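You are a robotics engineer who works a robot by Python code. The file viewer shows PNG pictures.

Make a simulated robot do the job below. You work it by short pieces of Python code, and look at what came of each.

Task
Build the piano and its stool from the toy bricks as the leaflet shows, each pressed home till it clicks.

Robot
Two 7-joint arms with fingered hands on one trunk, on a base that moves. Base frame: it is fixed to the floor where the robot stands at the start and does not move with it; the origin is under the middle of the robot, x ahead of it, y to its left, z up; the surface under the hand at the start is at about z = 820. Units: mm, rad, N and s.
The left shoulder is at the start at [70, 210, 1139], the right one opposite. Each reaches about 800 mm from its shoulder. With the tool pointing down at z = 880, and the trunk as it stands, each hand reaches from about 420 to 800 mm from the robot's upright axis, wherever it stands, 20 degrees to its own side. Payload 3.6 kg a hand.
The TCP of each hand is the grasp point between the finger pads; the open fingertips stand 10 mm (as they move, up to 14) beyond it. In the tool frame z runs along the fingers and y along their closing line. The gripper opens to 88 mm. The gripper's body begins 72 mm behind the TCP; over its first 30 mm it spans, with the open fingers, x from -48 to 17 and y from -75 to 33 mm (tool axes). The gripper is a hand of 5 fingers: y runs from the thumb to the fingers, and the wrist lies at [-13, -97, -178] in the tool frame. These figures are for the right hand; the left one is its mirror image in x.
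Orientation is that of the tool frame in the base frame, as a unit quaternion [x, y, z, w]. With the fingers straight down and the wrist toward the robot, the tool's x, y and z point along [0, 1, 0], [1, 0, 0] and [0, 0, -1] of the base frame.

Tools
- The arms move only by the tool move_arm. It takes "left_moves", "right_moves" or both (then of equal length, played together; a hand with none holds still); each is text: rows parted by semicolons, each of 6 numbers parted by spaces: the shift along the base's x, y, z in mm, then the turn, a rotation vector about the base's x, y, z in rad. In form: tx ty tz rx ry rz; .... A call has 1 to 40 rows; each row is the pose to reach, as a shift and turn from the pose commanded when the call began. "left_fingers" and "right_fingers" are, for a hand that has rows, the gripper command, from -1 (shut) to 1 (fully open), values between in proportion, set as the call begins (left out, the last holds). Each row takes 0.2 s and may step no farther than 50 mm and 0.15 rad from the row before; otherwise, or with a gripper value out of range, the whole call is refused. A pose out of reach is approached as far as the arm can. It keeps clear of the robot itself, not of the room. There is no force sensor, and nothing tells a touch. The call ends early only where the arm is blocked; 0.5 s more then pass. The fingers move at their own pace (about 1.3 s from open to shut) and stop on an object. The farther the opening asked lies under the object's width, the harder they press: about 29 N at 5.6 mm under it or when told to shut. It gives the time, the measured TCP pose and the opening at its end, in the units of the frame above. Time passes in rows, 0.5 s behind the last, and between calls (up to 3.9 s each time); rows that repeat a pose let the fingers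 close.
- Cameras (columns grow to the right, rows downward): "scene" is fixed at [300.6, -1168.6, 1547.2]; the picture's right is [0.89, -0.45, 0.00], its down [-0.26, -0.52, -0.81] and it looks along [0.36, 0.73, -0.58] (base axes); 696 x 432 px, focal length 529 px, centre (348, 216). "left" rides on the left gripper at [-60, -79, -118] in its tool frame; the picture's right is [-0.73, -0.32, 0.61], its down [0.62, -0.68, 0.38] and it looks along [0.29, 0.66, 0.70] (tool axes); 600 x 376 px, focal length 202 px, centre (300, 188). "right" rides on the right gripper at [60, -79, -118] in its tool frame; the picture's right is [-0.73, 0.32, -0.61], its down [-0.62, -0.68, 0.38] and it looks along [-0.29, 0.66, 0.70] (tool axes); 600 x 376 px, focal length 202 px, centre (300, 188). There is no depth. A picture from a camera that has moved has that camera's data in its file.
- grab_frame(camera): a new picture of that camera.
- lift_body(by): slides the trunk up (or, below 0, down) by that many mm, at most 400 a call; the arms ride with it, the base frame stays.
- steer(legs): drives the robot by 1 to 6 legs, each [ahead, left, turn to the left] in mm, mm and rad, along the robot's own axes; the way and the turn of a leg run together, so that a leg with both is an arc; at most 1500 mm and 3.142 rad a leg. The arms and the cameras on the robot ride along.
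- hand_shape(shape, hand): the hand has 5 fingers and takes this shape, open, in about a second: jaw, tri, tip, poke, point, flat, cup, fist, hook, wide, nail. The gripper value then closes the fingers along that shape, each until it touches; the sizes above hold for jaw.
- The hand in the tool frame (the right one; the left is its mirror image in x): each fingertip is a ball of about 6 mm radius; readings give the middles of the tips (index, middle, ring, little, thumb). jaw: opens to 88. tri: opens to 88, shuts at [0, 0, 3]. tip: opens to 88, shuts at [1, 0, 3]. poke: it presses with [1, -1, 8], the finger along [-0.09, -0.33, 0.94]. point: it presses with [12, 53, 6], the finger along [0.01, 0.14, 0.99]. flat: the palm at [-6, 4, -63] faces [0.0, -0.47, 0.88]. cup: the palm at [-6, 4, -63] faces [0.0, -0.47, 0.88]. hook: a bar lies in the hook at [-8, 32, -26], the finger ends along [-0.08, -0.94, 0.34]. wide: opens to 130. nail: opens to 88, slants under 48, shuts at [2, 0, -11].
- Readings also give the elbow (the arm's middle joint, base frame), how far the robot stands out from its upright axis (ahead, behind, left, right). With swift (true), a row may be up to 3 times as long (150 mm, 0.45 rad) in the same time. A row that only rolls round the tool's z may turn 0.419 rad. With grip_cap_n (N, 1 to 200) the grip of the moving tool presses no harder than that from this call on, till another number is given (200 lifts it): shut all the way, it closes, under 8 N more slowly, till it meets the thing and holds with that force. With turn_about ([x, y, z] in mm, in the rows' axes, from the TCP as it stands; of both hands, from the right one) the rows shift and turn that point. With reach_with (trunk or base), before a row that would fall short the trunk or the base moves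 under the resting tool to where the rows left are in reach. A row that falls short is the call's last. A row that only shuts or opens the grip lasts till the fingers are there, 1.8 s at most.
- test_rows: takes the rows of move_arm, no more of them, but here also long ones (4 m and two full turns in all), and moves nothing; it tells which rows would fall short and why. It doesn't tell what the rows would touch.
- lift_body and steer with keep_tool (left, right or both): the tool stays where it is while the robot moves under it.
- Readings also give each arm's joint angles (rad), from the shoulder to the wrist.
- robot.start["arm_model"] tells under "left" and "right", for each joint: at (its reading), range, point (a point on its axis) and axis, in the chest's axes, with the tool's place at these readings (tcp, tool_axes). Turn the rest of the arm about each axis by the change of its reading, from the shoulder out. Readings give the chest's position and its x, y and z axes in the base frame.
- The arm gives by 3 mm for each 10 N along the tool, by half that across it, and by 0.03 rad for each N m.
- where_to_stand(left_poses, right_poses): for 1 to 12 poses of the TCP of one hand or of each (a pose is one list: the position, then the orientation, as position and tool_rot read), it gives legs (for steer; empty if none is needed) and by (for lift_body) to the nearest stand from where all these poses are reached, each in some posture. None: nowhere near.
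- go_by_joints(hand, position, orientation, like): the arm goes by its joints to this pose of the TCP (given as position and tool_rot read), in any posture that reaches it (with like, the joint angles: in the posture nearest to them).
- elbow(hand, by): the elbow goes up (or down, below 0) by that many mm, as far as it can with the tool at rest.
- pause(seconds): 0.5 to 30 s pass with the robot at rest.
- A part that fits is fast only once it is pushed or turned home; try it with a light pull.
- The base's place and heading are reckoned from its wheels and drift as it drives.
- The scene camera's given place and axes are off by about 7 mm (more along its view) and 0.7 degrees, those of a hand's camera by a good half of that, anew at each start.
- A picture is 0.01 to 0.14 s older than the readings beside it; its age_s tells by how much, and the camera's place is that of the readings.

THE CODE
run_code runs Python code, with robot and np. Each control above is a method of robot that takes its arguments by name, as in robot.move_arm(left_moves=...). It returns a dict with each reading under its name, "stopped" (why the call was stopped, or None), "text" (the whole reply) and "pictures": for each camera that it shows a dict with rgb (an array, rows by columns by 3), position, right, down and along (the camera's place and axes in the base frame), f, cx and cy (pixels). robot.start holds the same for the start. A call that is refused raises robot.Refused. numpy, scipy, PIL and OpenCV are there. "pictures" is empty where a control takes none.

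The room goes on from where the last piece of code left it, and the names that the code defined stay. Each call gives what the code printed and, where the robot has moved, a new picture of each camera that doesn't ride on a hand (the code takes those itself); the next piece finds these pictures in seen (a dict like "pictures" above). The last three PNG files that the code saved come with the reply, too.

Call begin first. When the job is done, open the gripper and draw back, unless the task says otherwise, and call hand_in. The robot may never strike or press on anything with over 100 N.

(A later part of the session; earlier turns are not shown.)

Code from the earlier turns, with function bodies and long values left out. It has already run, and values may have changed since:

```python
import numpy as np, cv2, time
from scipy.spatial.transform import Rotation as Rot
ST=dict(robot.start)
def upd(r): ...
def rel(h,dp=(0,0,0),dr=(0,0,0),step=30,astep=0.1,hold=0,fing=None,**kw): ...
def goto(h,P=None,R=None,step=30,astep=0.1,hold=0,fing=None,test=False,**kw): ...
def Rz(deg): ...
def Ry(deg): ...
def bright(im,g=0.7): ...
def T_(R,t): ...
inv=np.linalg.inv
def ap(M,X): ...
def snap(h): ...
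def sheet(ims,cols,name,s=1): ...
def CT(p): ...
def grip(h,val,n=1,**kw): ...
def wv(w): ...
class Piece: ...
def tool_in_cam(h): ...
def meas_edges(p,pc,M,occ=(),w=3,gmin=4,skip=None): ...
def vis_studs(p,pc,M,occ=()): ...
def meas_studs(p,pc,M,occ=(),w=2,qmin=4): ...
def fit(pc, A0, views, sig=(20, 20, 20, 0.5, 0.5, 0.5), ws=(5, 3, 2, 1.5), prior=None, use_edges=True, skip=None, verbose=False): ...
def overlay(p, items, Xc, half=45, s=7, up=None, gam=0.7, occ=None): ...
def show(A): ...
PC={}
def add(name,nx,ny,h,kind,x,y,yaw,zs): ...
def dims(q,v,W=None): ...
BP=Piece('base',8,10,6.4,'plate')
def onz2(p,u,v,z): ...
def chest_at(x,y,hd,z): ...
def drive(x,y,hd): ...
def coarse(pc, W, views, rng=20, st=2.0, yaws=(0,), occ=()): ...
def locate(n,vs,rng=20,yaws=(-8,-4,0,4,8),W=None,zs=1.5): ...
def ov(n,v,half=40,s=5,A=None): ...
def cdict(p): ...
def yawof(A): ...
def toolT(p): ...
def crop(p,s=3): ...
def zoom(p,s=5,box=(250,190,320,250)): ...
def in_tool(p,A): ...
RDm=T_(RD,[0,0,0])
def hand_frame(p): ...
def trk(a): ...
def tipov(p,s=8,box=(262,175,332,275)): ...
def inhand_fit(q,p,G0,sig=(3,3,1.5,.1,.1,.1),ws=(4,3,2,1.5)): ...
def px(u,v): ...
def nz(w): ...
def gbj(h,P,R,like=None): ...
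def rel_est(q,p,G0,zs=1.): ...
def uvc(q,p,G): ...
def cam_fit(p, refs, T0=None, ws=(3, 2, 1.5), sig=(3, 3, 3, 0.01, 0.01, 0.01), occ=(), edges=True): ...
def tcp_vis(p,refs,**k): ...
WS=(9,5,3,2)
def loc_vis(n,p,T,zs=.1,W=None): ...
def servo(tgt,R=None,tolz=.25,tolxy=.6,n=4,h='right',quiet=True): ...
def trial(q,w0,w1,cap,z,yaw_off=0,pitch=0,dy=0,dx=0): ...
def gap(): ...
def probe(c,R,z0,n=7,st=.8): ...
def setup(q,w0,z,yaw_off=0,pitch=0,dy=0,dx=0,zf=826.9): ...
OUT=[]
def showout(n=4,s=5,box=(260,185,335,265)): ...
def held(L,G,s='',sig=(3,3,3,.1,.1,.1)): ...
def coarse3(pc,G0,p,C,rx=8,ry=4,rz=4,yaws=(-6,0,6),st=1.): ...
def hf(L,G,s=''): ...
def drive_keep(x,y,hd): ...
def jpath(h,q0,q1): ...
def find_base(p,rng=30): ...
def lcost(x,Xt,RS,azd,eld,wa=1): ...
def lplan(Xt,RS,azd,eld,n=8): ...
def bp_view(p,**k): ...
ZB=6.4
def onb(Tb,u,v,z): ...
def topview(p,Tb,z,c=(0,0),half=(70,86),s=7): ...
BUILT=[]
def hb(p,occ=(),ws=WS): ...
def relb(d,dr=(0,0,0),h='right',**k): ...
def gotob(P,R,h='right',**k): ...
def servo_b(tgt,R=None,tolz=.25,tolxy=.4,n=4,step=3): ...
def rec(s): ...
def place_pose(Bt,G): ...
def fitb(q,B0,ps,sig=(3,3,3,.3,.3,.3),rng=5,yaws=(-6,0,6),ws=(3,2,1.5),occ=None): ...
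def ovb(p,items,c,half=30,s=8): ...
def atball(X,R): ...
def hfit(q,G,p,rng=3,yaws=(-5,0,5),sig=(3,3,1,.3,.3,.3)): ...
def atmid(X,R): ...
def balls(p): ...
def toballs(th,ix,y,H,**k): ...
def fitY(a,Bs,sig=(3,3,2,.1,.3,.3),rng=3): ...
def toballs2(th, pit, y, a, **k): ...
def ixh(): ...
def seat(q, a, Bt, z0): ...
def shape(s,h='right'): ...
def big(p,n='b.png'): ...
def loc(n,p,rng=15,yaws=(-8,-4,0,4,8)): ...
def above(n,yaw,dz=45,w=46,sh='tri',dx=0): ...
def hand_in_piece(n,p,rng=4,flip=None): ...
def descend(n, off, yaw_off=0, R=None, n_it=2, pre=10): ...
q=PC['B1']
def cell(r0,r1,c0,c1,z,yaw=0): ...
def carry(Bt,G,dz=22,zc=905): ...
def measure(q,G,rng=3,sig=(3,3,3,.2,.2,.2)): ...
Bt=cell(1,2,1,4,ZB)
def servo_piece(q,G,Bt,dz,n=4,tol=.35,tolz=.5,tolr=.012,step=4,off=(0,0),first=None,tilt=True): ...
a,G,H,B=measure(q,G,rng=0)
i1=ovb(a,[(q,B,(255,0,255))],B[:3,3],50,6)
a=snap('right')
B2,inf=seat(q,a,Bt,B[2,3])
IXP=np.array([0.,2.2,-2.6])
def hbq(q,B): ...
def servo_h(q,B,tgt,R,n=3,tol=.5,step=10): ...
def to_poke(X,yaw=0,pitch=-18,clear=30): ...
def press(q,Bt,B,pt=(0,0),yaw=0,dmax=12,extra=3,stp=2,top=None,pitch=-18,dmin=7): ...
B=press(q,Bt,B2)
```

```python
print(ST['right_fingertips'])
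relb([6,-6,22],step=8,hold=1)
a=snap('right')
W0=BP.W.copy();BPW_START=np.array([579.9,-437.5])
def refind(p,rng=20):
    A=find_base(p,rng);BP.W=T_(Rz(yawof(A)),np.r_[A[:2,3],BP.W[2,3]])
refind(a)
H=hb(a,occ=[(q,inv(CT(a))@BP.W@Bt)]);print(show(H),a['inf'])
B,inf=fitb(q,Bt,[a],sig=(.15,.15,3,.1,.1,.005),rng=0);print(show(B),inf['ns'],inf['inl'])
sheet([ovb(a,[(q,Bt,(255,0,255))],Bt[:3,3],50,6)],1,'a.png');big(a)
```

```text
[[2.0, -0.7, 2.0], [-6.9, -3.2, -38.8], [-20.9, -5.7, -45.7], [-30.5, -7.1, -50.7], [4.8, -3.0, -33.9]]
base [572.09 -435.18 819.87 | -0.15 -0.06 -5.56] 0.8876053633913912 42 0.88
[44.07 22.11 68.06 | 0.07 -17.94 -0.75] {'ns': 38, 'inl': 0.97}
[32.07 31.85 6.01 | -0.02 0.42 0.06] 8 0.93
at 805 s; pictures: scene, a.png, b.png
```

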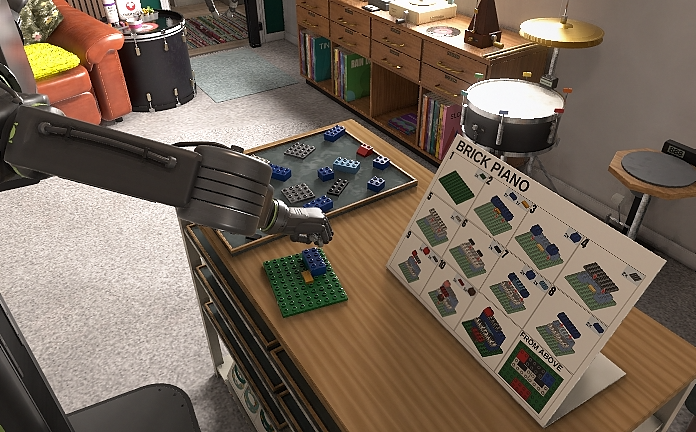

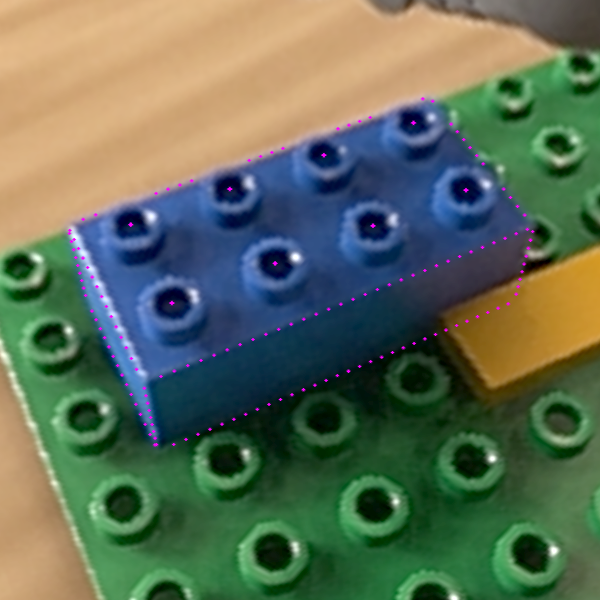

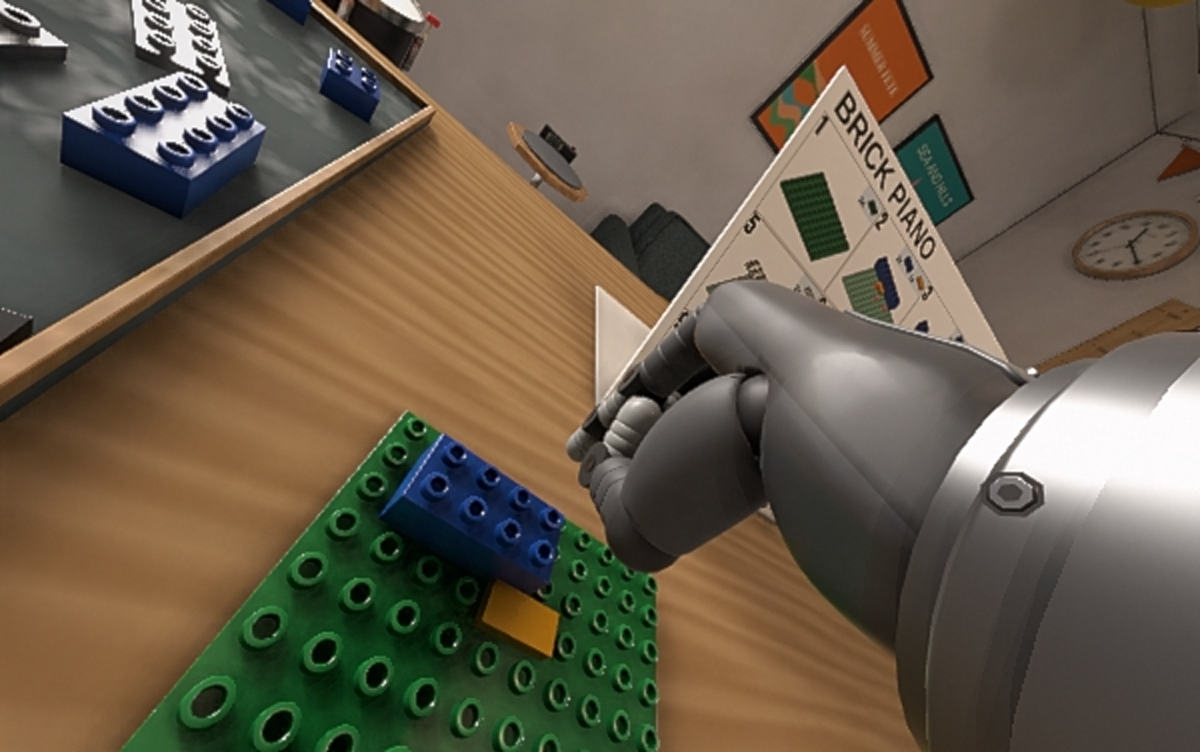

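```python
q.B=Bt.copy();BUILT.append(q)
def hb(p,occ=(),ws=WS,track=True):
    refs_=lambda:[(BP,BP.W)]+[(b,BP.W@b.B) for b in BUILT]
    try:
        T,inf=cam_fit(p,refs_(),ws=ws,occ=occ);ok=inf['inl']>.8 and inf['ns']>=12
    except Exception as e: ok=False
    if not ok:
        print('re-finding base');W=BP.W.copy();C=inv(CT(p));best=None
        for dx,dy in [(0,0),(-5,0),(5,0),(0,5),(0,-5),(-5,5),(-5,-5),(5,5),(5,-5),(-10,0),(10,0),(0,10),(0,-10)]:
            BP.W=W.copy();BP.W[:2,3]+=[dx,dy]
            try:T_n,i_n=cam_fit(p,refs_(),ws=ws,occ=occ)
            except Exception: continue
            s_=i_n['inl']*min(i_n['ns'],30)
            if best is None or s_>best[0]:best=(s_,T_n,i_n,BP.W.copy())
        _,T,inf,BP.W=best;print('  ',inf,BP.W[:2,3]-W[:2,3])
    p['Tb']=inv(BP.W)@T;p['Hb']=p['Tb']@tool_in_cam(p['hand'])@inv(RDm);p['inf']=inf
    # where the plate is, judged at the hand
    Hw=hand_frame(p);yw=yawof(Hw@inv(p['Hb']));t=Hw[:3,3]-Rz(yw).apply(p['Hb'][:3,3]);p['bw']=np.r_[t,yw]
    if track and (np.linalg.norm(t[:2]-BP.W[:2,3])>1.5 or abs(yw-yawof(BP.W))>1): BP.W=T_(Rz(yw),np.r_[t[:2],BP.W[2,3]])
    return p['Hb']
def measure(q,G,rng=3,sig=(3,3,3,.2,.2,.2),quiet=False):
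    p=snap('right');C=inv(CT(p))@hand_frame(p)
    if rng:G,sc=coarse(q,G,[(p,C)],rng,.5,(-3,0,3))
    H=hb(p,occ=[(q,C@G)])
    G,inf=fit(q,G,[(p,C,[(b,inv(H)@b.B) for b in BUILT if b is not q])],sig=sig,ws=(3,2,1.5));B=H@G
    if not quiet:print('t %.1f gap %.1f G'%(ST['clock'],gap()),show(G),inf['ns'],inf['inl'],' B',show(B),p['inf']['ns'],p['inf']['inl'],p['bw'].round(1))
    return p,G,H,B
def pick_brick(n,yaw=None,zoff=17.5,cap=5,yoff=0,look=None):
    q=PC[n]
    if yaw is not None: q.W=T_(Rz(yaw),q.W[:3,3])
    if look is None:
        a=above(n,yawof(q.W));loc(n,a)
    a,Hp=descend(n,[0,yoff,zoff]);G=inv(Hp)
    grip('right',-1,3,grip_cap_n=cap)
    G,a=hf(q,G,'shut');i1=zoom(a,5,(225,170,345,290))
    rel('right',[0,0,8],step=4,hold=0);G,a=hf(q,G,'up8');i2=zoom(a,5,(225,170,345,290))
    sheet([bright(i1),bright(i2)],2,'a.png');return q,G
a=above('B2',36);loc('B2',a);sheet([ov('B2',a,50,6)],1,'a.png');big(a);print(ST['right_joint angles'])
```

```text
off target [ -1.632 -10.037  -0.6  ] clock: 809.2
left_position: [593.8, 16.2, 1226.3]
left_tool_rot: [0.703, 0.711, -0.002, 0.0]
left_grip_width: 13.7
left_shape: tri
left_fingertips: [[-8.6, 13.2, 4.0], [6.9, 13.2, 2.8], [20.3, -5.9, -46.4], [30.9, -7.4, -51.8], [0.0, -14.3, 3.2]]
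left_joint angles: [2.354, 1.166, -2.073, 2.014, 1.44
off target [ -3.232 -10.037  15.2  ] clock: 810.5
left_position: [593.8, 16.7, 1224.1]
left_tool_rot: [0.703, 0.711, -0.002, 0.001]
left_grip_width: 13.7
left_shape: tri
left_fingertips: [[-8.6, 13.2, 4.0], [6.9, 13.2, 2.8], [20.3, -5.9, -46.4], [30.9, -7.4, -51.8], [0.0, -14.3, 3.2]]
left_joint angles: [2.354, 1.168, -2.073, 2.016, 1.
B2 [661.84 -48.50 825.97 | -0.02 -0.09 36.15] sc 0.76 202 7 0.98 [0.131 0.082 0.275]
[1.211, -0.367, -1.759, 0.576, 1.045, -0.675, 0.613]
at 811 s; pictures: scene, a.png, b.png
```

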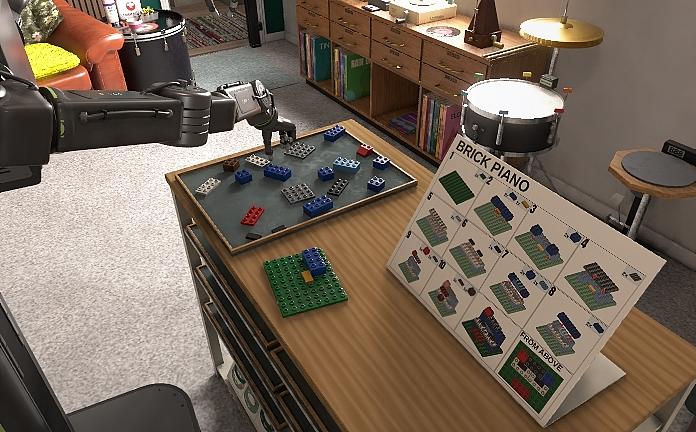

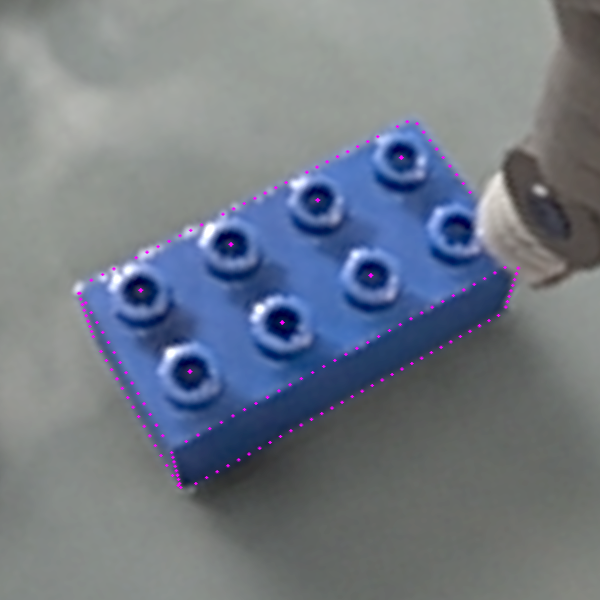

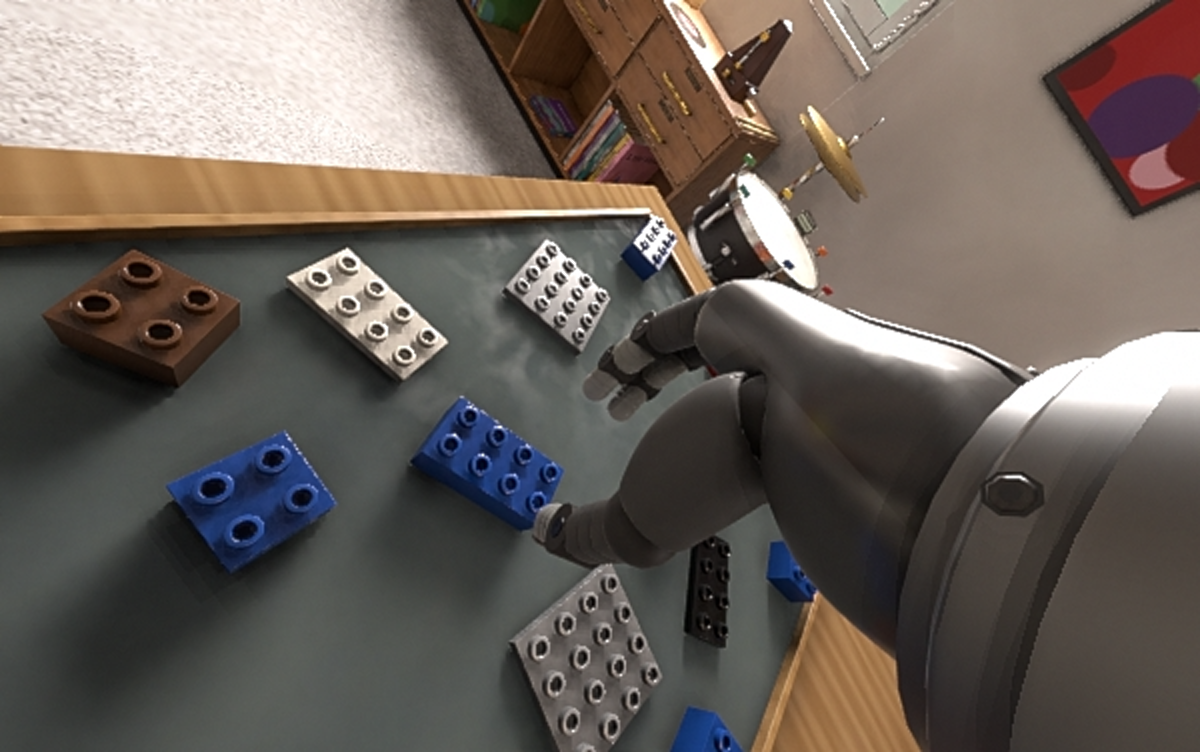

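```python
goto('right',[640,-120,915],step=30)
drive(90,-140,0)
q,G=pick_brick('B2');print(ST['right_joint angles'])
```

```text
base [86.4, -139.8, -0.004]
B2 [661.40 -48.93 825.12 | -0.07 -0.02 36.14] sc 0.74 165 6 0.95 [0.166 0.098 0.354]
B2 [661.39 -48.92 825.18 | -0.07 -0.03 36.12] sc 0.76 166 6 0.96 [0.159 0.096 0.337]
B2 [662.13 -49.99 826.26 | 0.00 0.01 36.13] sc 0.73 133 6 0.97 [0.172 0.09  0.259]
B2 [662.89 -49.98 826.07 | -0.03 -0.07 36.05] sc 0.71 129 5 0.96 [0.202 0.093 0.285]
B2 [662.42 -50.08 825.30 | -0.05 -0.08 36.08] sc 0.67 130 5 0.97 [0.19  0.09  0.265]
hand in piece [0.09 -0.44 17.52 | -0.38 -0.10 0.28]
shut 821.9 17.2 21.0 [-4.93 0.75 -19.00 | 0.15 0.23 3.62] 5 0.95 [ 12.5  13.7 -21.5] [3.7 2.8 3.3]
up8 822.8 16.5 19.9 [-4.94 0.91 -18.37 | 0.23 1.95 3.99] 5 0.97 [ 11.4  13.7 -21.5] [3.6 2.8 3.3]
[1.075, 0.079, -1.62, 1.058, 0.766, -0.695, 0.649]
at 823 s; pictures: scene, a.png
```

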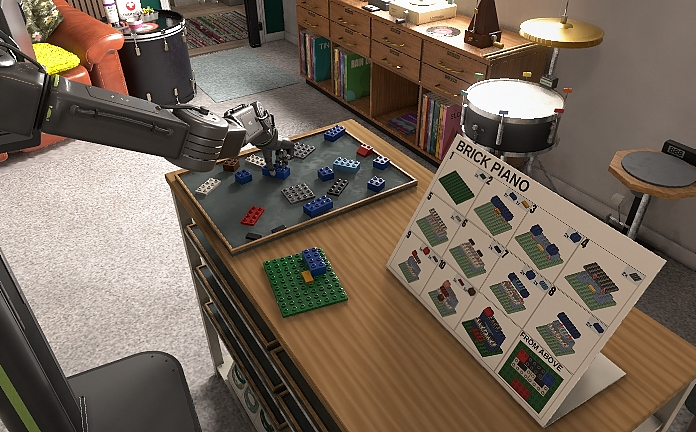

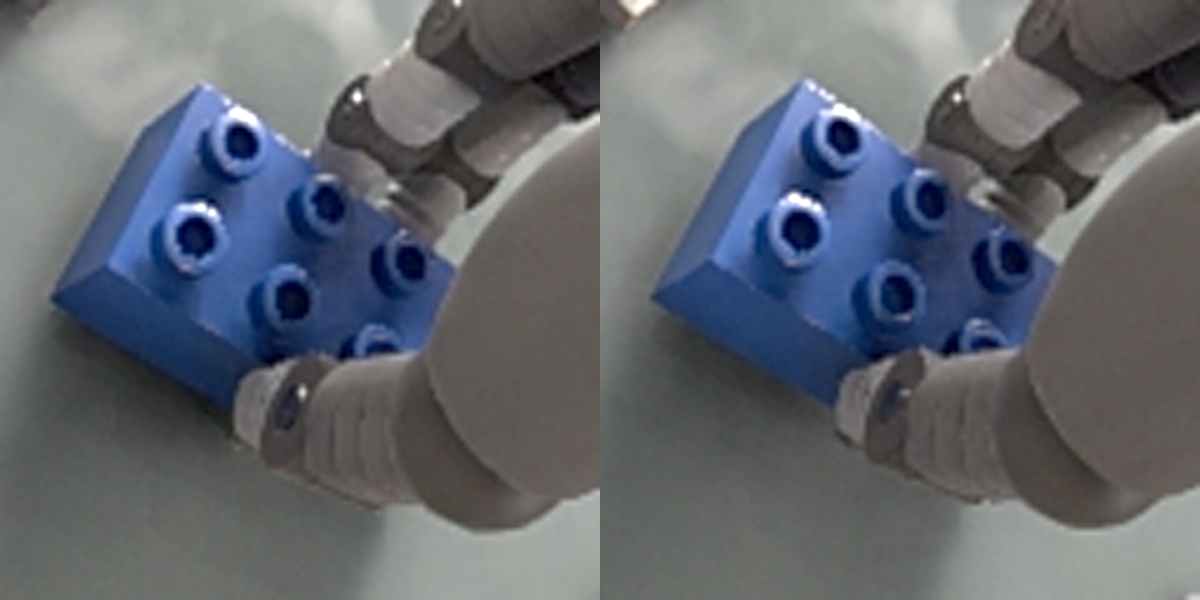

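```python
Bt=cell(1,2,5,8,ZB)
P,R=place_pose(Bt,G);print(gotob(P+[0,0,20],R,test=True))
Bo=Bt.copy();Bo[1,3]-=4
carry(Bo,G,dz=30)
a,G,H,B=measure(q,G);print(ST['right_joint angles'])
sheet([ovb(a,[(q,B,(255,0,255))]+[(b,b.B,(255,255,0)) for b in BUILT],B[:3,3],70,5)],1,'a.png')
```

```text
every row is in reach
right fingertips at the last pose, as now bent (base frame): [[618.0, -467.0, 861.0], [617.0, -482.0, 862.0], [594.0, -492.0, 917.0], [592.0, -501.0, 921.0], [584.0, -469.0, 860.0]]
t 828.9 gap 19.9 G [-4.84 1.00 -19.28 | 1.52 3.09 4.39] 5 0.94  B [31.68 -36.10 36.44 | 1.56 1.33 0.24] 56 0.94 [ 571.3 -436.9  819.6   -5.5]
[0.92, 1.147, -1.487, 1.765, 0.456, -0.785, 1.299]
at 829 s; pictures: scene, a.png
```

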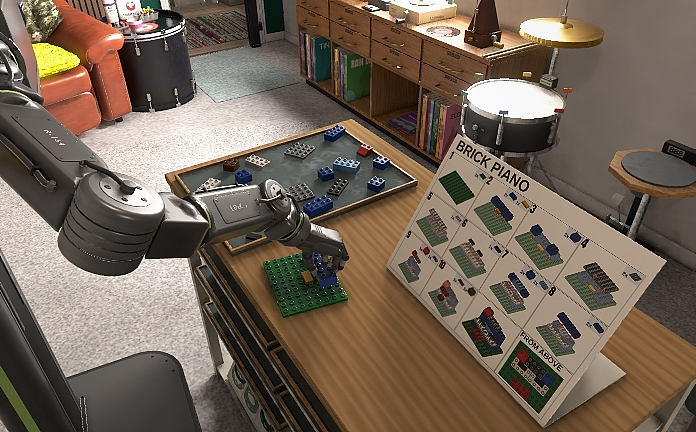

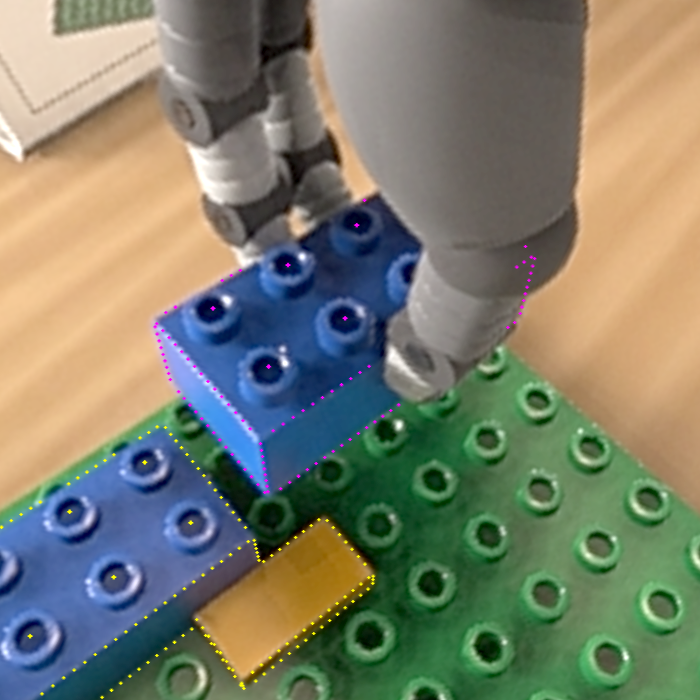

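```python
def setdown(q,G,Bt,m,off=(0,0),hov=7.5,bias=(.25,-.15),n_down=4,stp=1.4):
    o1=(off[0]+bias[0],off[1]+bias[1])
    m=servo_piece(q,G,Bt,hov,first=m,off=o1,n=2,tol=.6,tolz=1,step=5)
    o2=(bias[0]+.12*off[0],bias[1]+.12*off[1])
    m=servo_piece(q,m[1],Bt,min(hov,6.5),first=m,off=o2,n=4,tol=.35,tolz=.8,step=2)
    zs=m[3][2,3]-(Bt[2,3]+3.2);G0=m[1];H0=m[2]
    for i in range(8):
        relb([0,0,-stp],step=stp,hold=0);m=measure(q,m[1],rng=0)
        sl=(m[1][2,3]-G0[2,3]);zh=(m[2]@G0)[2,3]-Bt[2,3]
        if zh<1.6 or (i+1)*stp>zs+3:break
    return m
def release(q,G,w=52,back=(8,-8,25),Bt=None):
    grip('right',wv(w),2);p,G,H,B=measure(q,G,rng=1);i1=ovb(p,[(q,B,(255,0,255))],B[:3,3],50,6)
    relb([0,0,12],step=6);relb(back,step=15,hold=1)
    p,H=hbq(q,B);B,inf=fitb(q,B,[p],rng=2,yaws=(0,));print('free',show(B),inf['ns'],inf['inl'],p['bw'].round(1))
    B2,inf=seat(q,p,Bt,B[2,3]);print('seat',show(B2),inf['ns'],inf['inl'])
    sheet([i1,ovb(p,[(q,B,(255,0,255))],B[:3,3],50,6)],2,'a.png');return B2
m=setdown(q,G,Bt,(a,G,H,B),off=(0.6,-2))
B=release(q,m[1],Bt=Bt)
```

```text
t 830.4 gap 19.9 G [-5.03 0.80 -18.63 | 1.12 3.24 4.31] 5 0.92  B [33.03 -34.53 15.54 | -0.34 0.21 -0.29] 51 0.89 [ 570.4 -435.2  819.4   -5.5]
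t 830.9 gap 19.9 G [-5.10 0.72 -18.59 | 0.94 3.37 4.27] 5 0.91  B [33.02 -34.26 13.86 | -0.68 -0.11 0.06] 50 0.87 [ 570.6 -435.7  819.3   -5.4]
t 831.7 gap 19.9 G [-4.03 -0.93 -20.12 | -1.68 2.37 2.83] 4 0.89  B [33.35 -34.07 10.85 | -2.34 -0.94 -1.37] 51 0.89 [ 570.6 -435.4  819.2   -5.4]
t 832.6 gap 19.9 G [-4.33 -0.89 -19.70 | -2.33 2.50 2.61] 4 0.84  B [31.52 -34.05 13.58 | -0.68 0.20 -0.76] 50 0.92 [ 571.2 -434.2  820.1   -5. ]
t 833.3 gap 19.9 G [-4.33 -0.59 -19.69 | -1.24 2.64 3.04] 4 0.83  B [31.94 -33.71 12.61 | 1.11 0.15 -0.03] 49 0.91 [ 572.4 -432.5  819.    -4.4]
t 834.0 gap 19.9 G [-4.38 -0.83 -19.57 | -2.25 2.40 2.58] 4 0.85  B [32.07 -33.98 12.81 | -0.88 -0.08 -0.61] 48 0.91 [ 572.  -431.9  819.8   -4.3]
t 834.6 gap 19.9 G [-4.16 -0.59 -19.64 | -1.84 2.02 2.83] 4 0.83  B [31.95 -33.71 12.28 | -0.47 -0.58 -0.55] 48 0.94 [ 571.4 -431.4  819.7   -4.1]
t 835.2 gap 19.9 G [-4.65 -0.17 -18.84 | -1.85 2.28 3.14] 5 0.87  B [31.13 -33.28 11.21 | -0.48 -0.31 -0.33] 47 0.93 [ 571.5 -431.6  819.    -4.1]
t 835.9 gap 17.4 G [-4.98 0.49 -18.23 | 0.45 2.82 4.04] 5 0.91  B [31.42 -33.05 10.99 | 1.77 0.18 0.60] 48 0.93 [ 572.6 -431.4  819.8   -4.1]
t 836.4 gap 17.4 G [-5.44 0.99 -17.71 | 0.93 3.24 4.35] 5 0.96  B [31.15 -32.51 11.26 | 2.25 0.57 0.90] 48 0.91 [ 572.5 -431.4  819.8   -4.1]
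t 836.9 gap 17.4 G [-5.72 0.64 -16.87 | 0.05 4.47 4.36] 5 0.88  B [30.92 -32.62 11.45 | 1.38 1.83 0.95] 48 0.9 [ 572.6 -430.9  819.6   -4. ]
t 838.5 gap 52.6 G [-3.78 0.08 -16.97 | -0.05 5.52 5.08] 5 0.91  B [32.47 -33.84 9.03 | 1.24 2.74 1.69] 44 0.92 [ 572.5 -430.5  820.5   -4.1]
free [30.67 -34.96 12.69 | -5.06 3.00 -0.06] 5 0.83 [ 572.4 -432.   820.1   -4. ]
seat [31.77 -32.19 14.50 | 0.91 -2.47 0.57] 4 0.71
at 840 s; pictures: scene, a.png
```

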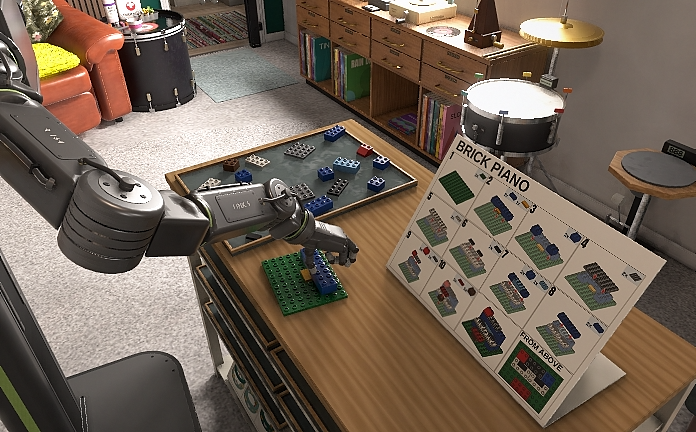

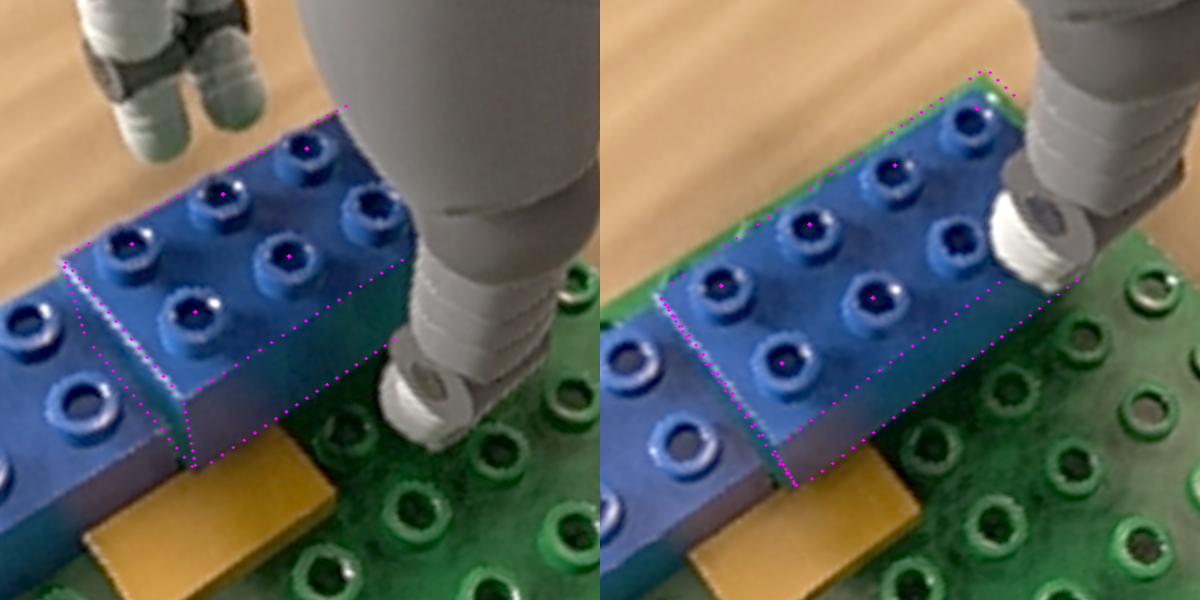

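```python
def views(q,B,specs,dz=38):
    ps=[]
    for yaw,dx,dy in specs:
        R=Rz(yaw);P=B[:3,3]+[0,0,q.h+dz]+R.apply([dx,dy,0])
        gotob(P,R,step=25,astep=.14,hold=1);p,H=hbq(q,B);ps.append(p)
    return ps
ps=views(q,B,[(0,25,-25),(70,25,-25),(125,25,-25)])
B0=Bt.copy();B0[2,3]=11
occ=[(b,b.B) for b in BUILT]
B,inf=fit(q,B0,[(x,inv(x['Tb']),occ) for x in ps],sig=(3,3,3,.2,.2,.2),ws=(6,4,2),use_edges=False);print(show(B),inf)
B_,inf=fit(q,B,[(x,inv(x['Tb']),occ) for x in ps],sig=(3,3,3,.2,.2,.2),ws=(2,1.5));print(show(B_),inf)
sheet([ovb(x,[(q,B,(255,0,255))]+[(b,b.B,(255,255,0)) for b in BUILT],B[:3,3]+[0,0,8],50,5) for x in ps],3,'a.png')
```

```text
[30.90 -32.03 11.39 | 1.93 2.71 2.40] {'ne': 0, 'ns': 24, 'inl': 0.96, 'sd': array([0.181, 0.099, 0.077, 0.239, 0.429, 0.09 ]), 'cost': np.float64(8.56122096544)}
[30.91 -32.07 11.51 | 1.86 2.66 2.30] {'ne': 547, 'ns': 24, 'inl': 0.98, 'sd': array([0.044, 0.046, 0.064, 0.128, 0.125, 0.058]), 'cost': np.float64(68.28871370804309)}
at 846 s; pictures: scene, a.png
```

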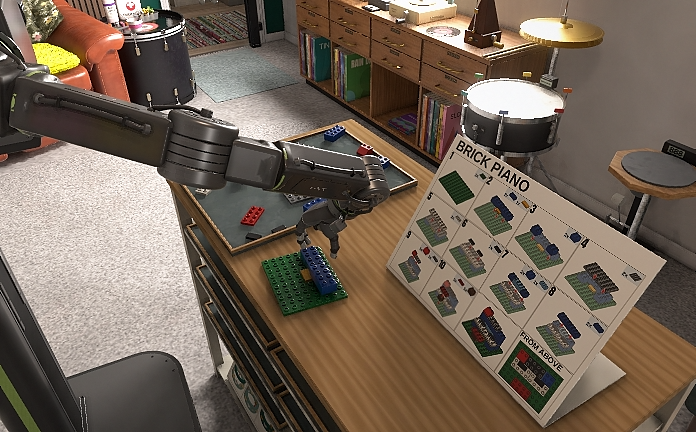

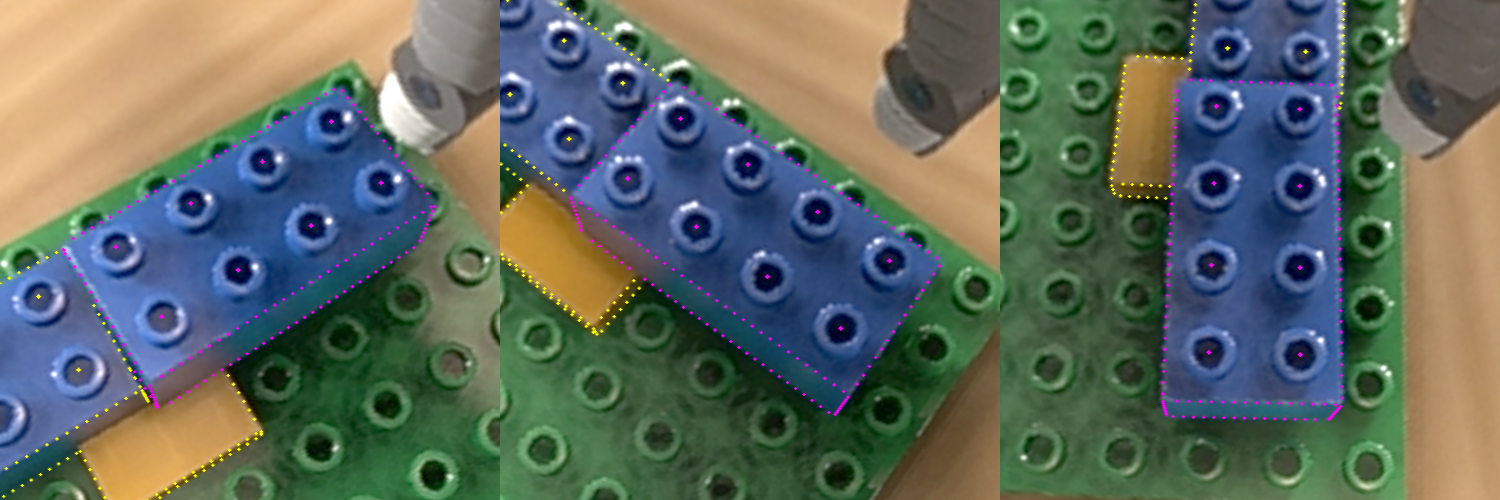

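```python
B=B_
def thumb_h(): return (RDm@np.r_[np.array(ST['right_fingertips'])[4],1])[:3]
def fitq(q,B,ps,sig=(1,1,1,.05,.05,.05)):
    occ=[(b,b.B) for b in BUILT if b is not q]
    B,inf=fit(q,B,[(x,inv(x['Tb']),occ) for x in ps],sig=sig,ws=(5,3,2),use_edges=False)
    return B,inf
R=Rz(0);th=thumb_h();print(th)
gotob(np.array([4,-9,60])-th,R,step=25,astep=.14)
a,H=servo_h(q,B,np.array([4,-9,24.5])-th,R,step=8)
print(balls(a)[1])
for i in range(4):
    relb([1.5,0,0],step=1.5,hold=0);a,H=hbq(q,B);B,inf=fitq(q,B,[a]);print(balls(a)[1].round(1),show(B),inf['ns'],a['bw'].round(1))
    if B[2,3]<10.6:break
sheet([ovb(a,[(q,B,(255,0,255))]+[(b,b.B,(255,255,0)) for b in BUILT],B[:3,3]+[0,0,8],50,6)],1,'a.png')
```

```text
[-33.    1.   -2.6]
off target [0.589 3.277 3.475] clock: 848.7
left_position: [595.3, 148.0, 1224.9]
left_tool_rot: [0.703, 0.711, -0.002, 0.001]
left_grip_width: 13.7
left_shape: tri
left_fingertips: [[-8.6, 13.2, 4.0], [6.9, 13.2, 2.8], [20.3, -5.9, -46.4], [30.9, -7.4, -51.8], [0.0, -14.3, 3.2]]
left_joint angles: [2.358, 1.169, -2.07, 2.009, 1.
[ 3.745 -8.793 24.295]
[ 5.6 -9.4 24.7] [30.62 -32.33 11.23 | 1.72 3.55 2.20] 2 [ 571.4 -431.8  819.3   -3.9]
[ 7.4 -9.4 23.8] [30.69 -32.26 11.31 | 1.76 3.13 2.19] 2 [ 572.1 -430.4  819.6   -4. ]
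[ 8.3 -9.2 23.9] [30.62 -32.33 11.24 | 1.75 3.41 1.92] 2 [ 572.1 -431.5  820.7   -4. ]
[10.3 -8.4 24.4] [30.95 -32.14 11.35 | 1.46 4.49 0.92] 2 [ 573.  -430.9  819.2   -4. ]
at 854 s; pictures: scene, a.png
```

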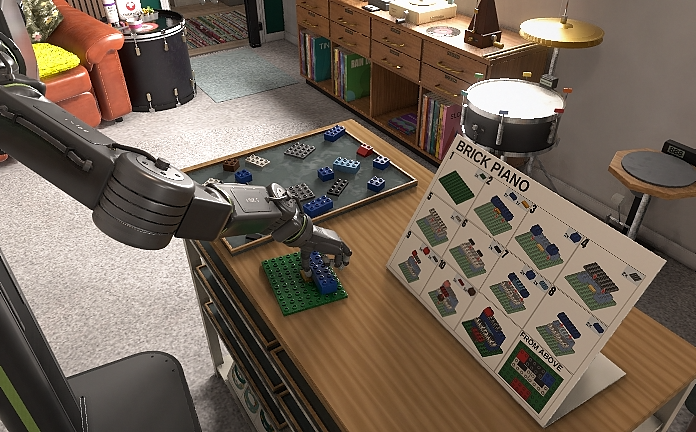

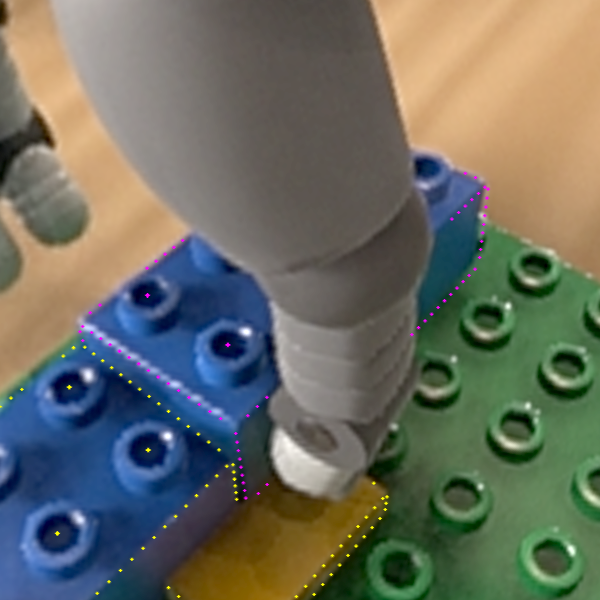

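```python
for i in range(3):
    relb([1.0,0,0],step=1.5,hold=0);a,H=hbq(q,B);B,inf=fitq(q,B,[a]);print(balls(a)[1].round(1),show(B),inf['ns'],a['bw'].round(1))
    if B[2,3]<10.6:break
sheet([ovb(a,[(q,B,(255,0,255))]+[(b,b.B,(255,255,0)) for b in BUILT],B[:3,3]+[0,0,8],50,6)],1,'a.png')
```

```text
[11.  -8.7 24.1] [30.82 -31.79 11.08 | -0.77 3.33 -0.64] 2 [ 572.8 -430.8  818.2   -4. ]
[11.8 -9.1 24.3] [31.03 -31.65 11.25 | -0.56 3.50 -0.11] 2 [ 573.  -431.5  819.5   -4. ]
[11.9 -9.  24.5] [30.88 -31.82 11.08 | -0.62 4.37 -0.33] 2 [ 573.2 -431.5  819.3   -3.9]
at 855 s; pictures: scene, a.png
```

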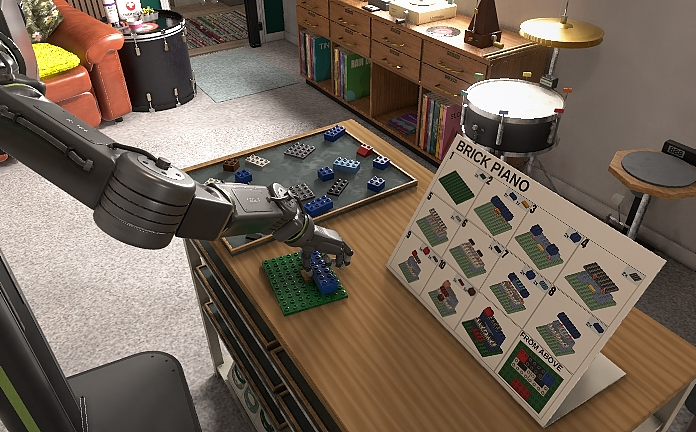

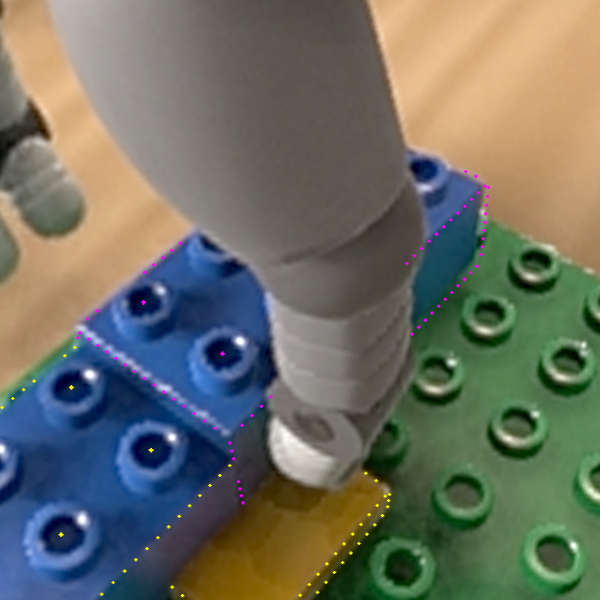

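```python
relb([-5,0,0],step=3);relb([0,0,25],step=10)
def check(q,B,specs=((0,25,-25),(80,25,-25)),dz=38,sig=(3,3,3,.2,.2,.2),pic=True):
    ps=views(q,B,specs,dz);occ=[(b,b.B) for b in BUILT if b is not q]
    V=[(x,inv(x['Tb']),occ) for x in ps]
    if q.kind!='tile':B,inf=fit(q,B,V,sig=sig,ws=(6,4,2),use_edges=False)
    B,inf=fit(q,B,V,sig=sig,ws=(2,1.5) if q.kind!='tile' else (4,3,2,1.5));print('check',show(B),inf['ns'],inf['ne'],inf['inl'],ps[-1]['bw'].round(1))
    if pic:sheet([ovb(x,[(q,B,(255,0,255))]+[(b,b.B,(255,255,0)) for b in BUILT if b is not q],B[:3,3]+[0,0,8],50,5) for x in ps],3,'a.png')
    return B
B=check(q,B)
```

```text
check [32.06 -31.92 10.27 | -0.32 3.13 -0.00] 16 366 0.95 [ 572.2 -431.2  819.6   -4. ]
at 862 s; pictures: scene, a.png
```

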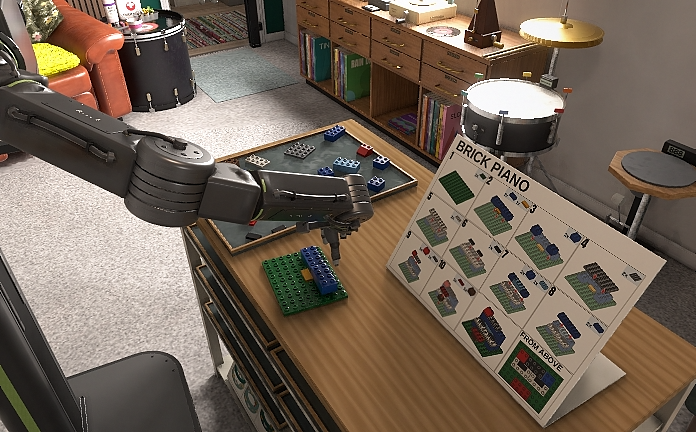

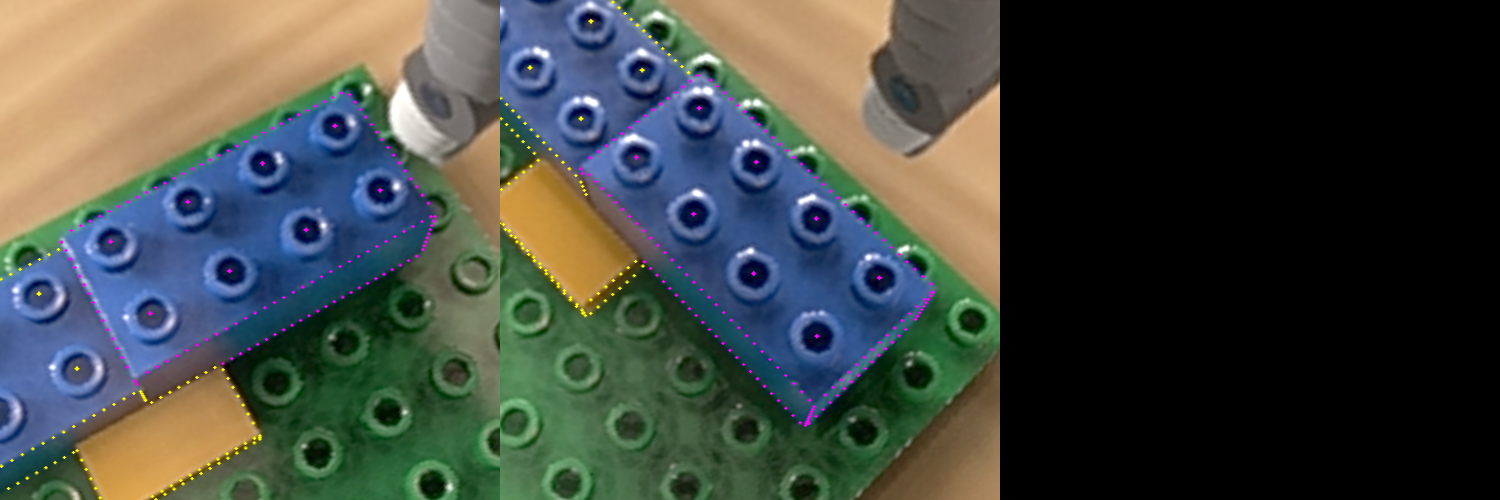

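```python
def press(q,Bt,B,pt=(0,0),yaw=0,dmax=14,extra=2.5,stp=2,top=None,pitch=-18,dmin=7,unl=2.5):
    top=q.h if top is None else top
    X=ap(Bt,[pt[0],pt[1],0]);X[2]=B[2,3]+top+6.1+(6 if q.kind!='tile' else 3)
    if ST['right_shape']!='poke':R=to_poke(X,yaw,pitch)
    R=Rz(yaw)*Ry(pitch)
    p,H=servo_h(q,B,X-R.apply(IXP),R);z0=H[2,3];cmd=0;home=None;print('start',p['bw'].round(1))
    d0=(4 if q.kind!='tile' else 1);relb([0,0,-d0],step=2.5);cmd=d0
    for i in range(16):
        r=relb([0,0,-stp],step=stp);cmd+=stp
        p,H=hbq(q,B);B,inf=seat(q,p,Bt,B[2,3]);df=cmd-(z0-H[2,3])
        print('cmd %.1f give %.1f ball'%(cmd,df),balls(p)[0].round(1),show(B),inf['ns'],inf['inl'],p['bw'].round(1),r['stopped'] or '')
        if home is None and B[2,3]<Bt[2,3]+.35:home=df
        if df>dmax or r['stopped'] or (home is not None and df>max(home+extra,dmin)):break
    OUT.append(p)
    while cmd>-1:
        relb([0,0,unl],step=1.25);cmd-=unl;p,H=hbq(q,B);print('  up %.1f give %.1f'%(cmd,cmd-(z0-H[2,3])),show(H),balls(p)[0].round(1),p['tips'][0],p['bw'].round(1))
    return B
B=press(q,Bt,B,pt=(-1,0))
showout(1,5,(200,150,340,290))
```

```text
start [ 573.5 -430.3  819.2   -3.9]
cmd 6.0 give 0.6 ball [ 30.1 -31.6  36.6] [31.99 -31.99 10.01 | -0.37 0.54 0.02] 4 0.93 [ 573.  -431.1  818.8   -3.8] 
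cmd 8.0 give 1.5 ball [ 30.  -31.5  34.8] [32.03 -32.02 10.00 | -0.54 -0.77 0.18] 4 0.91 [ 573.9 -430.9  820.2   -3.9] 
cmd 10.0 give 3.1 ball [ 29.9 -31.4  35.3] [31.98 -32.02 10.10 | -0.67 -0.39 0.05] 4 0.98 [ 572.3 -430.4  819.2   -3.8] 
cmd 12.0 give 4.5 ball [ 29.8 -31.4  34.8] [32.04 -31.97 9.73 | -0.57 0.19 0.07] 4 0.97 [ 574.4 -430.3  819.4   -3.8] 
cmd 14.0 give 5.2 ball [ 33.8 -31.1  33.3] [32.05 -31.99 8.56 | -0.59 7.05 0.07] 4 0.96 [ 572.6 -431.2  819.    -3.8] 
cmd 16.0 give 6.6 ball [ 33.3 -30.8  32.3] [32.04 -31.95 8.45 | -0.57 7.20 0.03] 4 0.96 [ 572.7 -430.3  819.6   -3.9] 
cmd 18.0 give 8.4 ball [ 32.6 -30.8  32.1] [32.00 -32.01 8.50 | -0.44 6.73 -0.02] 3 0.97 [ 573.  -431.   819.2   -3.8] 
cmd 20.0 give 10.3 ball [ 32.  -31.8  32.3] [32.02 -32.01 8.32 | -0.34 7.02 0.05] 3 0.99 [ 573.4 -431.2  819.2   -3.8] 
cmd 22.0 give 12.2 ball [ 32.2 -31.9  32.9] [32.12 -31.91 8.19 | -0.03 6.74 0.07] 4 0.96 [ 573.2 -431.8  818.5   -3.9] 
cmd 24.0 give 14.1 ball [ 33.8 -31.3  32.4] [32.01 -32.00 7.31 | 0.65 1.94 0.13] 0 0.87 [ 572.7 -431.1  819.2   -4. ] 
  up 21.5 give 11.6 [28.83 -32.65 34.34 | -0.14 -18.85 0.14] [ 32.7 -31.4  32.1] [1.2 2.9 3.4] [ 573.  -430.7  819.8   -3.9]
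  up 19.0 give 9.2 [28.82 -32.65 34.42 | -0.18 -18.72 0.17] [ 32.7 -31.5  32.1] [1.2 2.9 3.4] [ 572.2 -430.6  819.1   -3.8]
  up 16.5 give 6.7 [29.07 -32.72 34.42 | -0.16 -18.56 0.21] [ 32.9 -31.5  32.1] [1.2 2.9 3.4] [ 573.3 -430.9  820.2   -3.8]
  up 14.0 give 4.4 [28.79 -32.68 34.68 | -0.25 -18.20 0.30] [ 32.6 -31.5  32.4] [1.2 2.9 3.4] [ 572.6 -431.   819.7   -3.8]
  up 11.5 give 1.9 [29.54 -32.87 34.70 | -0.20 -18.14 0.31] [ 32.8 -31.5  32.1] [1.4 2.3 3.5] [ 573.7 -430.3  818.6   -3.9]
  up 9.0 give 0.2 [29.43 -33.09 35.44 | -0.24 -17.92 0.28] [ 33.2 -31.8  33.7] [1.3 3.1 2.8] [ 574.  -431.2  818.6   -3.8]
  up 6.5 give -0.0 [32.68 -33.52 37.71 | -0.21 -17.90 1.22] [ 34.9 -32.   34.6] [1.5 1.2 3.7] [ 570.2 -430.5  818.7   -4.9]
  up 4.0 give -0.3 [33.87 -33.21 39.95 | -0.20 -17.93 1.39] [ 32.8 -31.5  37.2] [ 1.7 -1.8  2.3] [ 569.  -430.1  818.8   -5. ]
  up 1.5 give -0.4 [33.96 -32.74 42.32 | -0.25 -17.94 1.38] [ 35.4 -30.1  39.6] [2.6 0.6 3. ] [ 569.1 -429.5  818.7   -5. ]
  up -1.0 give -0.1 [34.64 -33.86 45.17 | -0.19 -17.94 1.35] [ 36.1 -31.2  42.5] [2.6 0.6 3. ] [ 569.4 -429.4  818.5   -5. ]
at 885 s; pictures: scene, a.png
```

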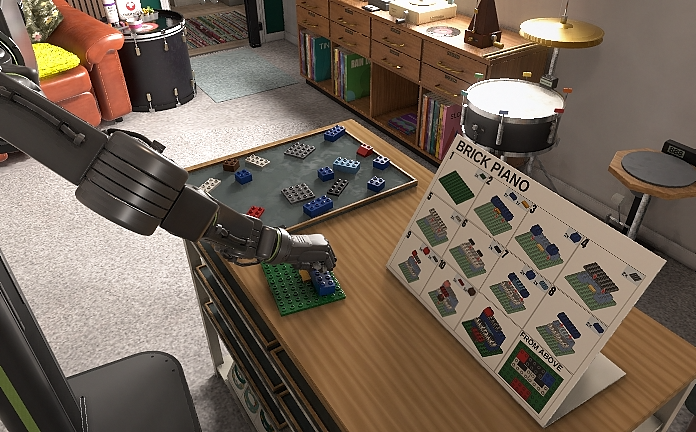

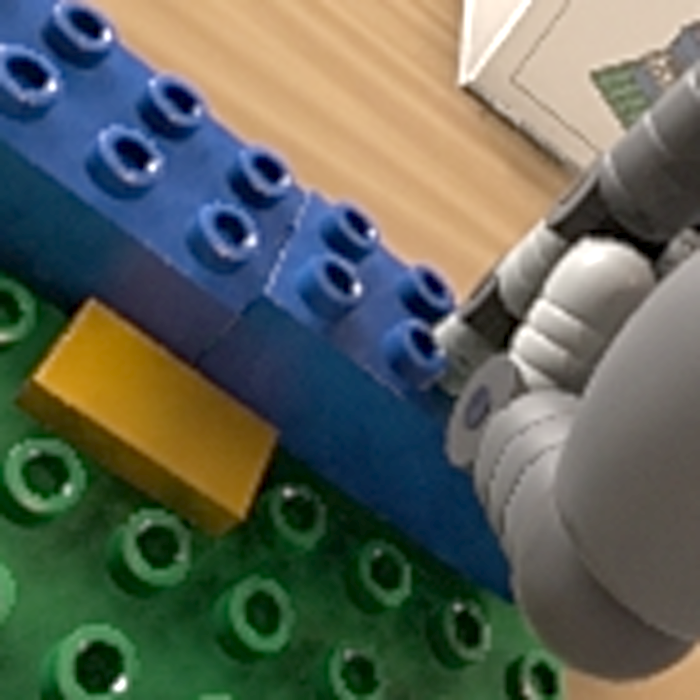

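```python
relb([0,0,15],step=10)
B=check(q,Bt,specs=((0,25,-25),(80,25,-25)))
```

```text
off target [-21.151  22.31   -3.825] clock: 886.9
left_position: [596.7, 147.6, 1225.3]
left_tool_rot: [0.704, 0.71, -0.001, 0.0]
left_grip_width: 13.7
left_shape: tri
left_fingertips: [[-8.6, 13.2, 4.0], [6.9, 13.2, 2.8], [20.3, -5.9, -46.4], [30.9, -7.4, -51.8], [0.0, -14.3, 3.2]]
left_joint angles: [2.363, 1.168, -2.08, 2.011, 1.454
check [31.97 -32.02 8.16 | -0.21 6.25 -0.07] 16 325 0.96 [ 569.1 -431.4  818.6   -5. ]
at 890 s; pictures: scene, a.png
```

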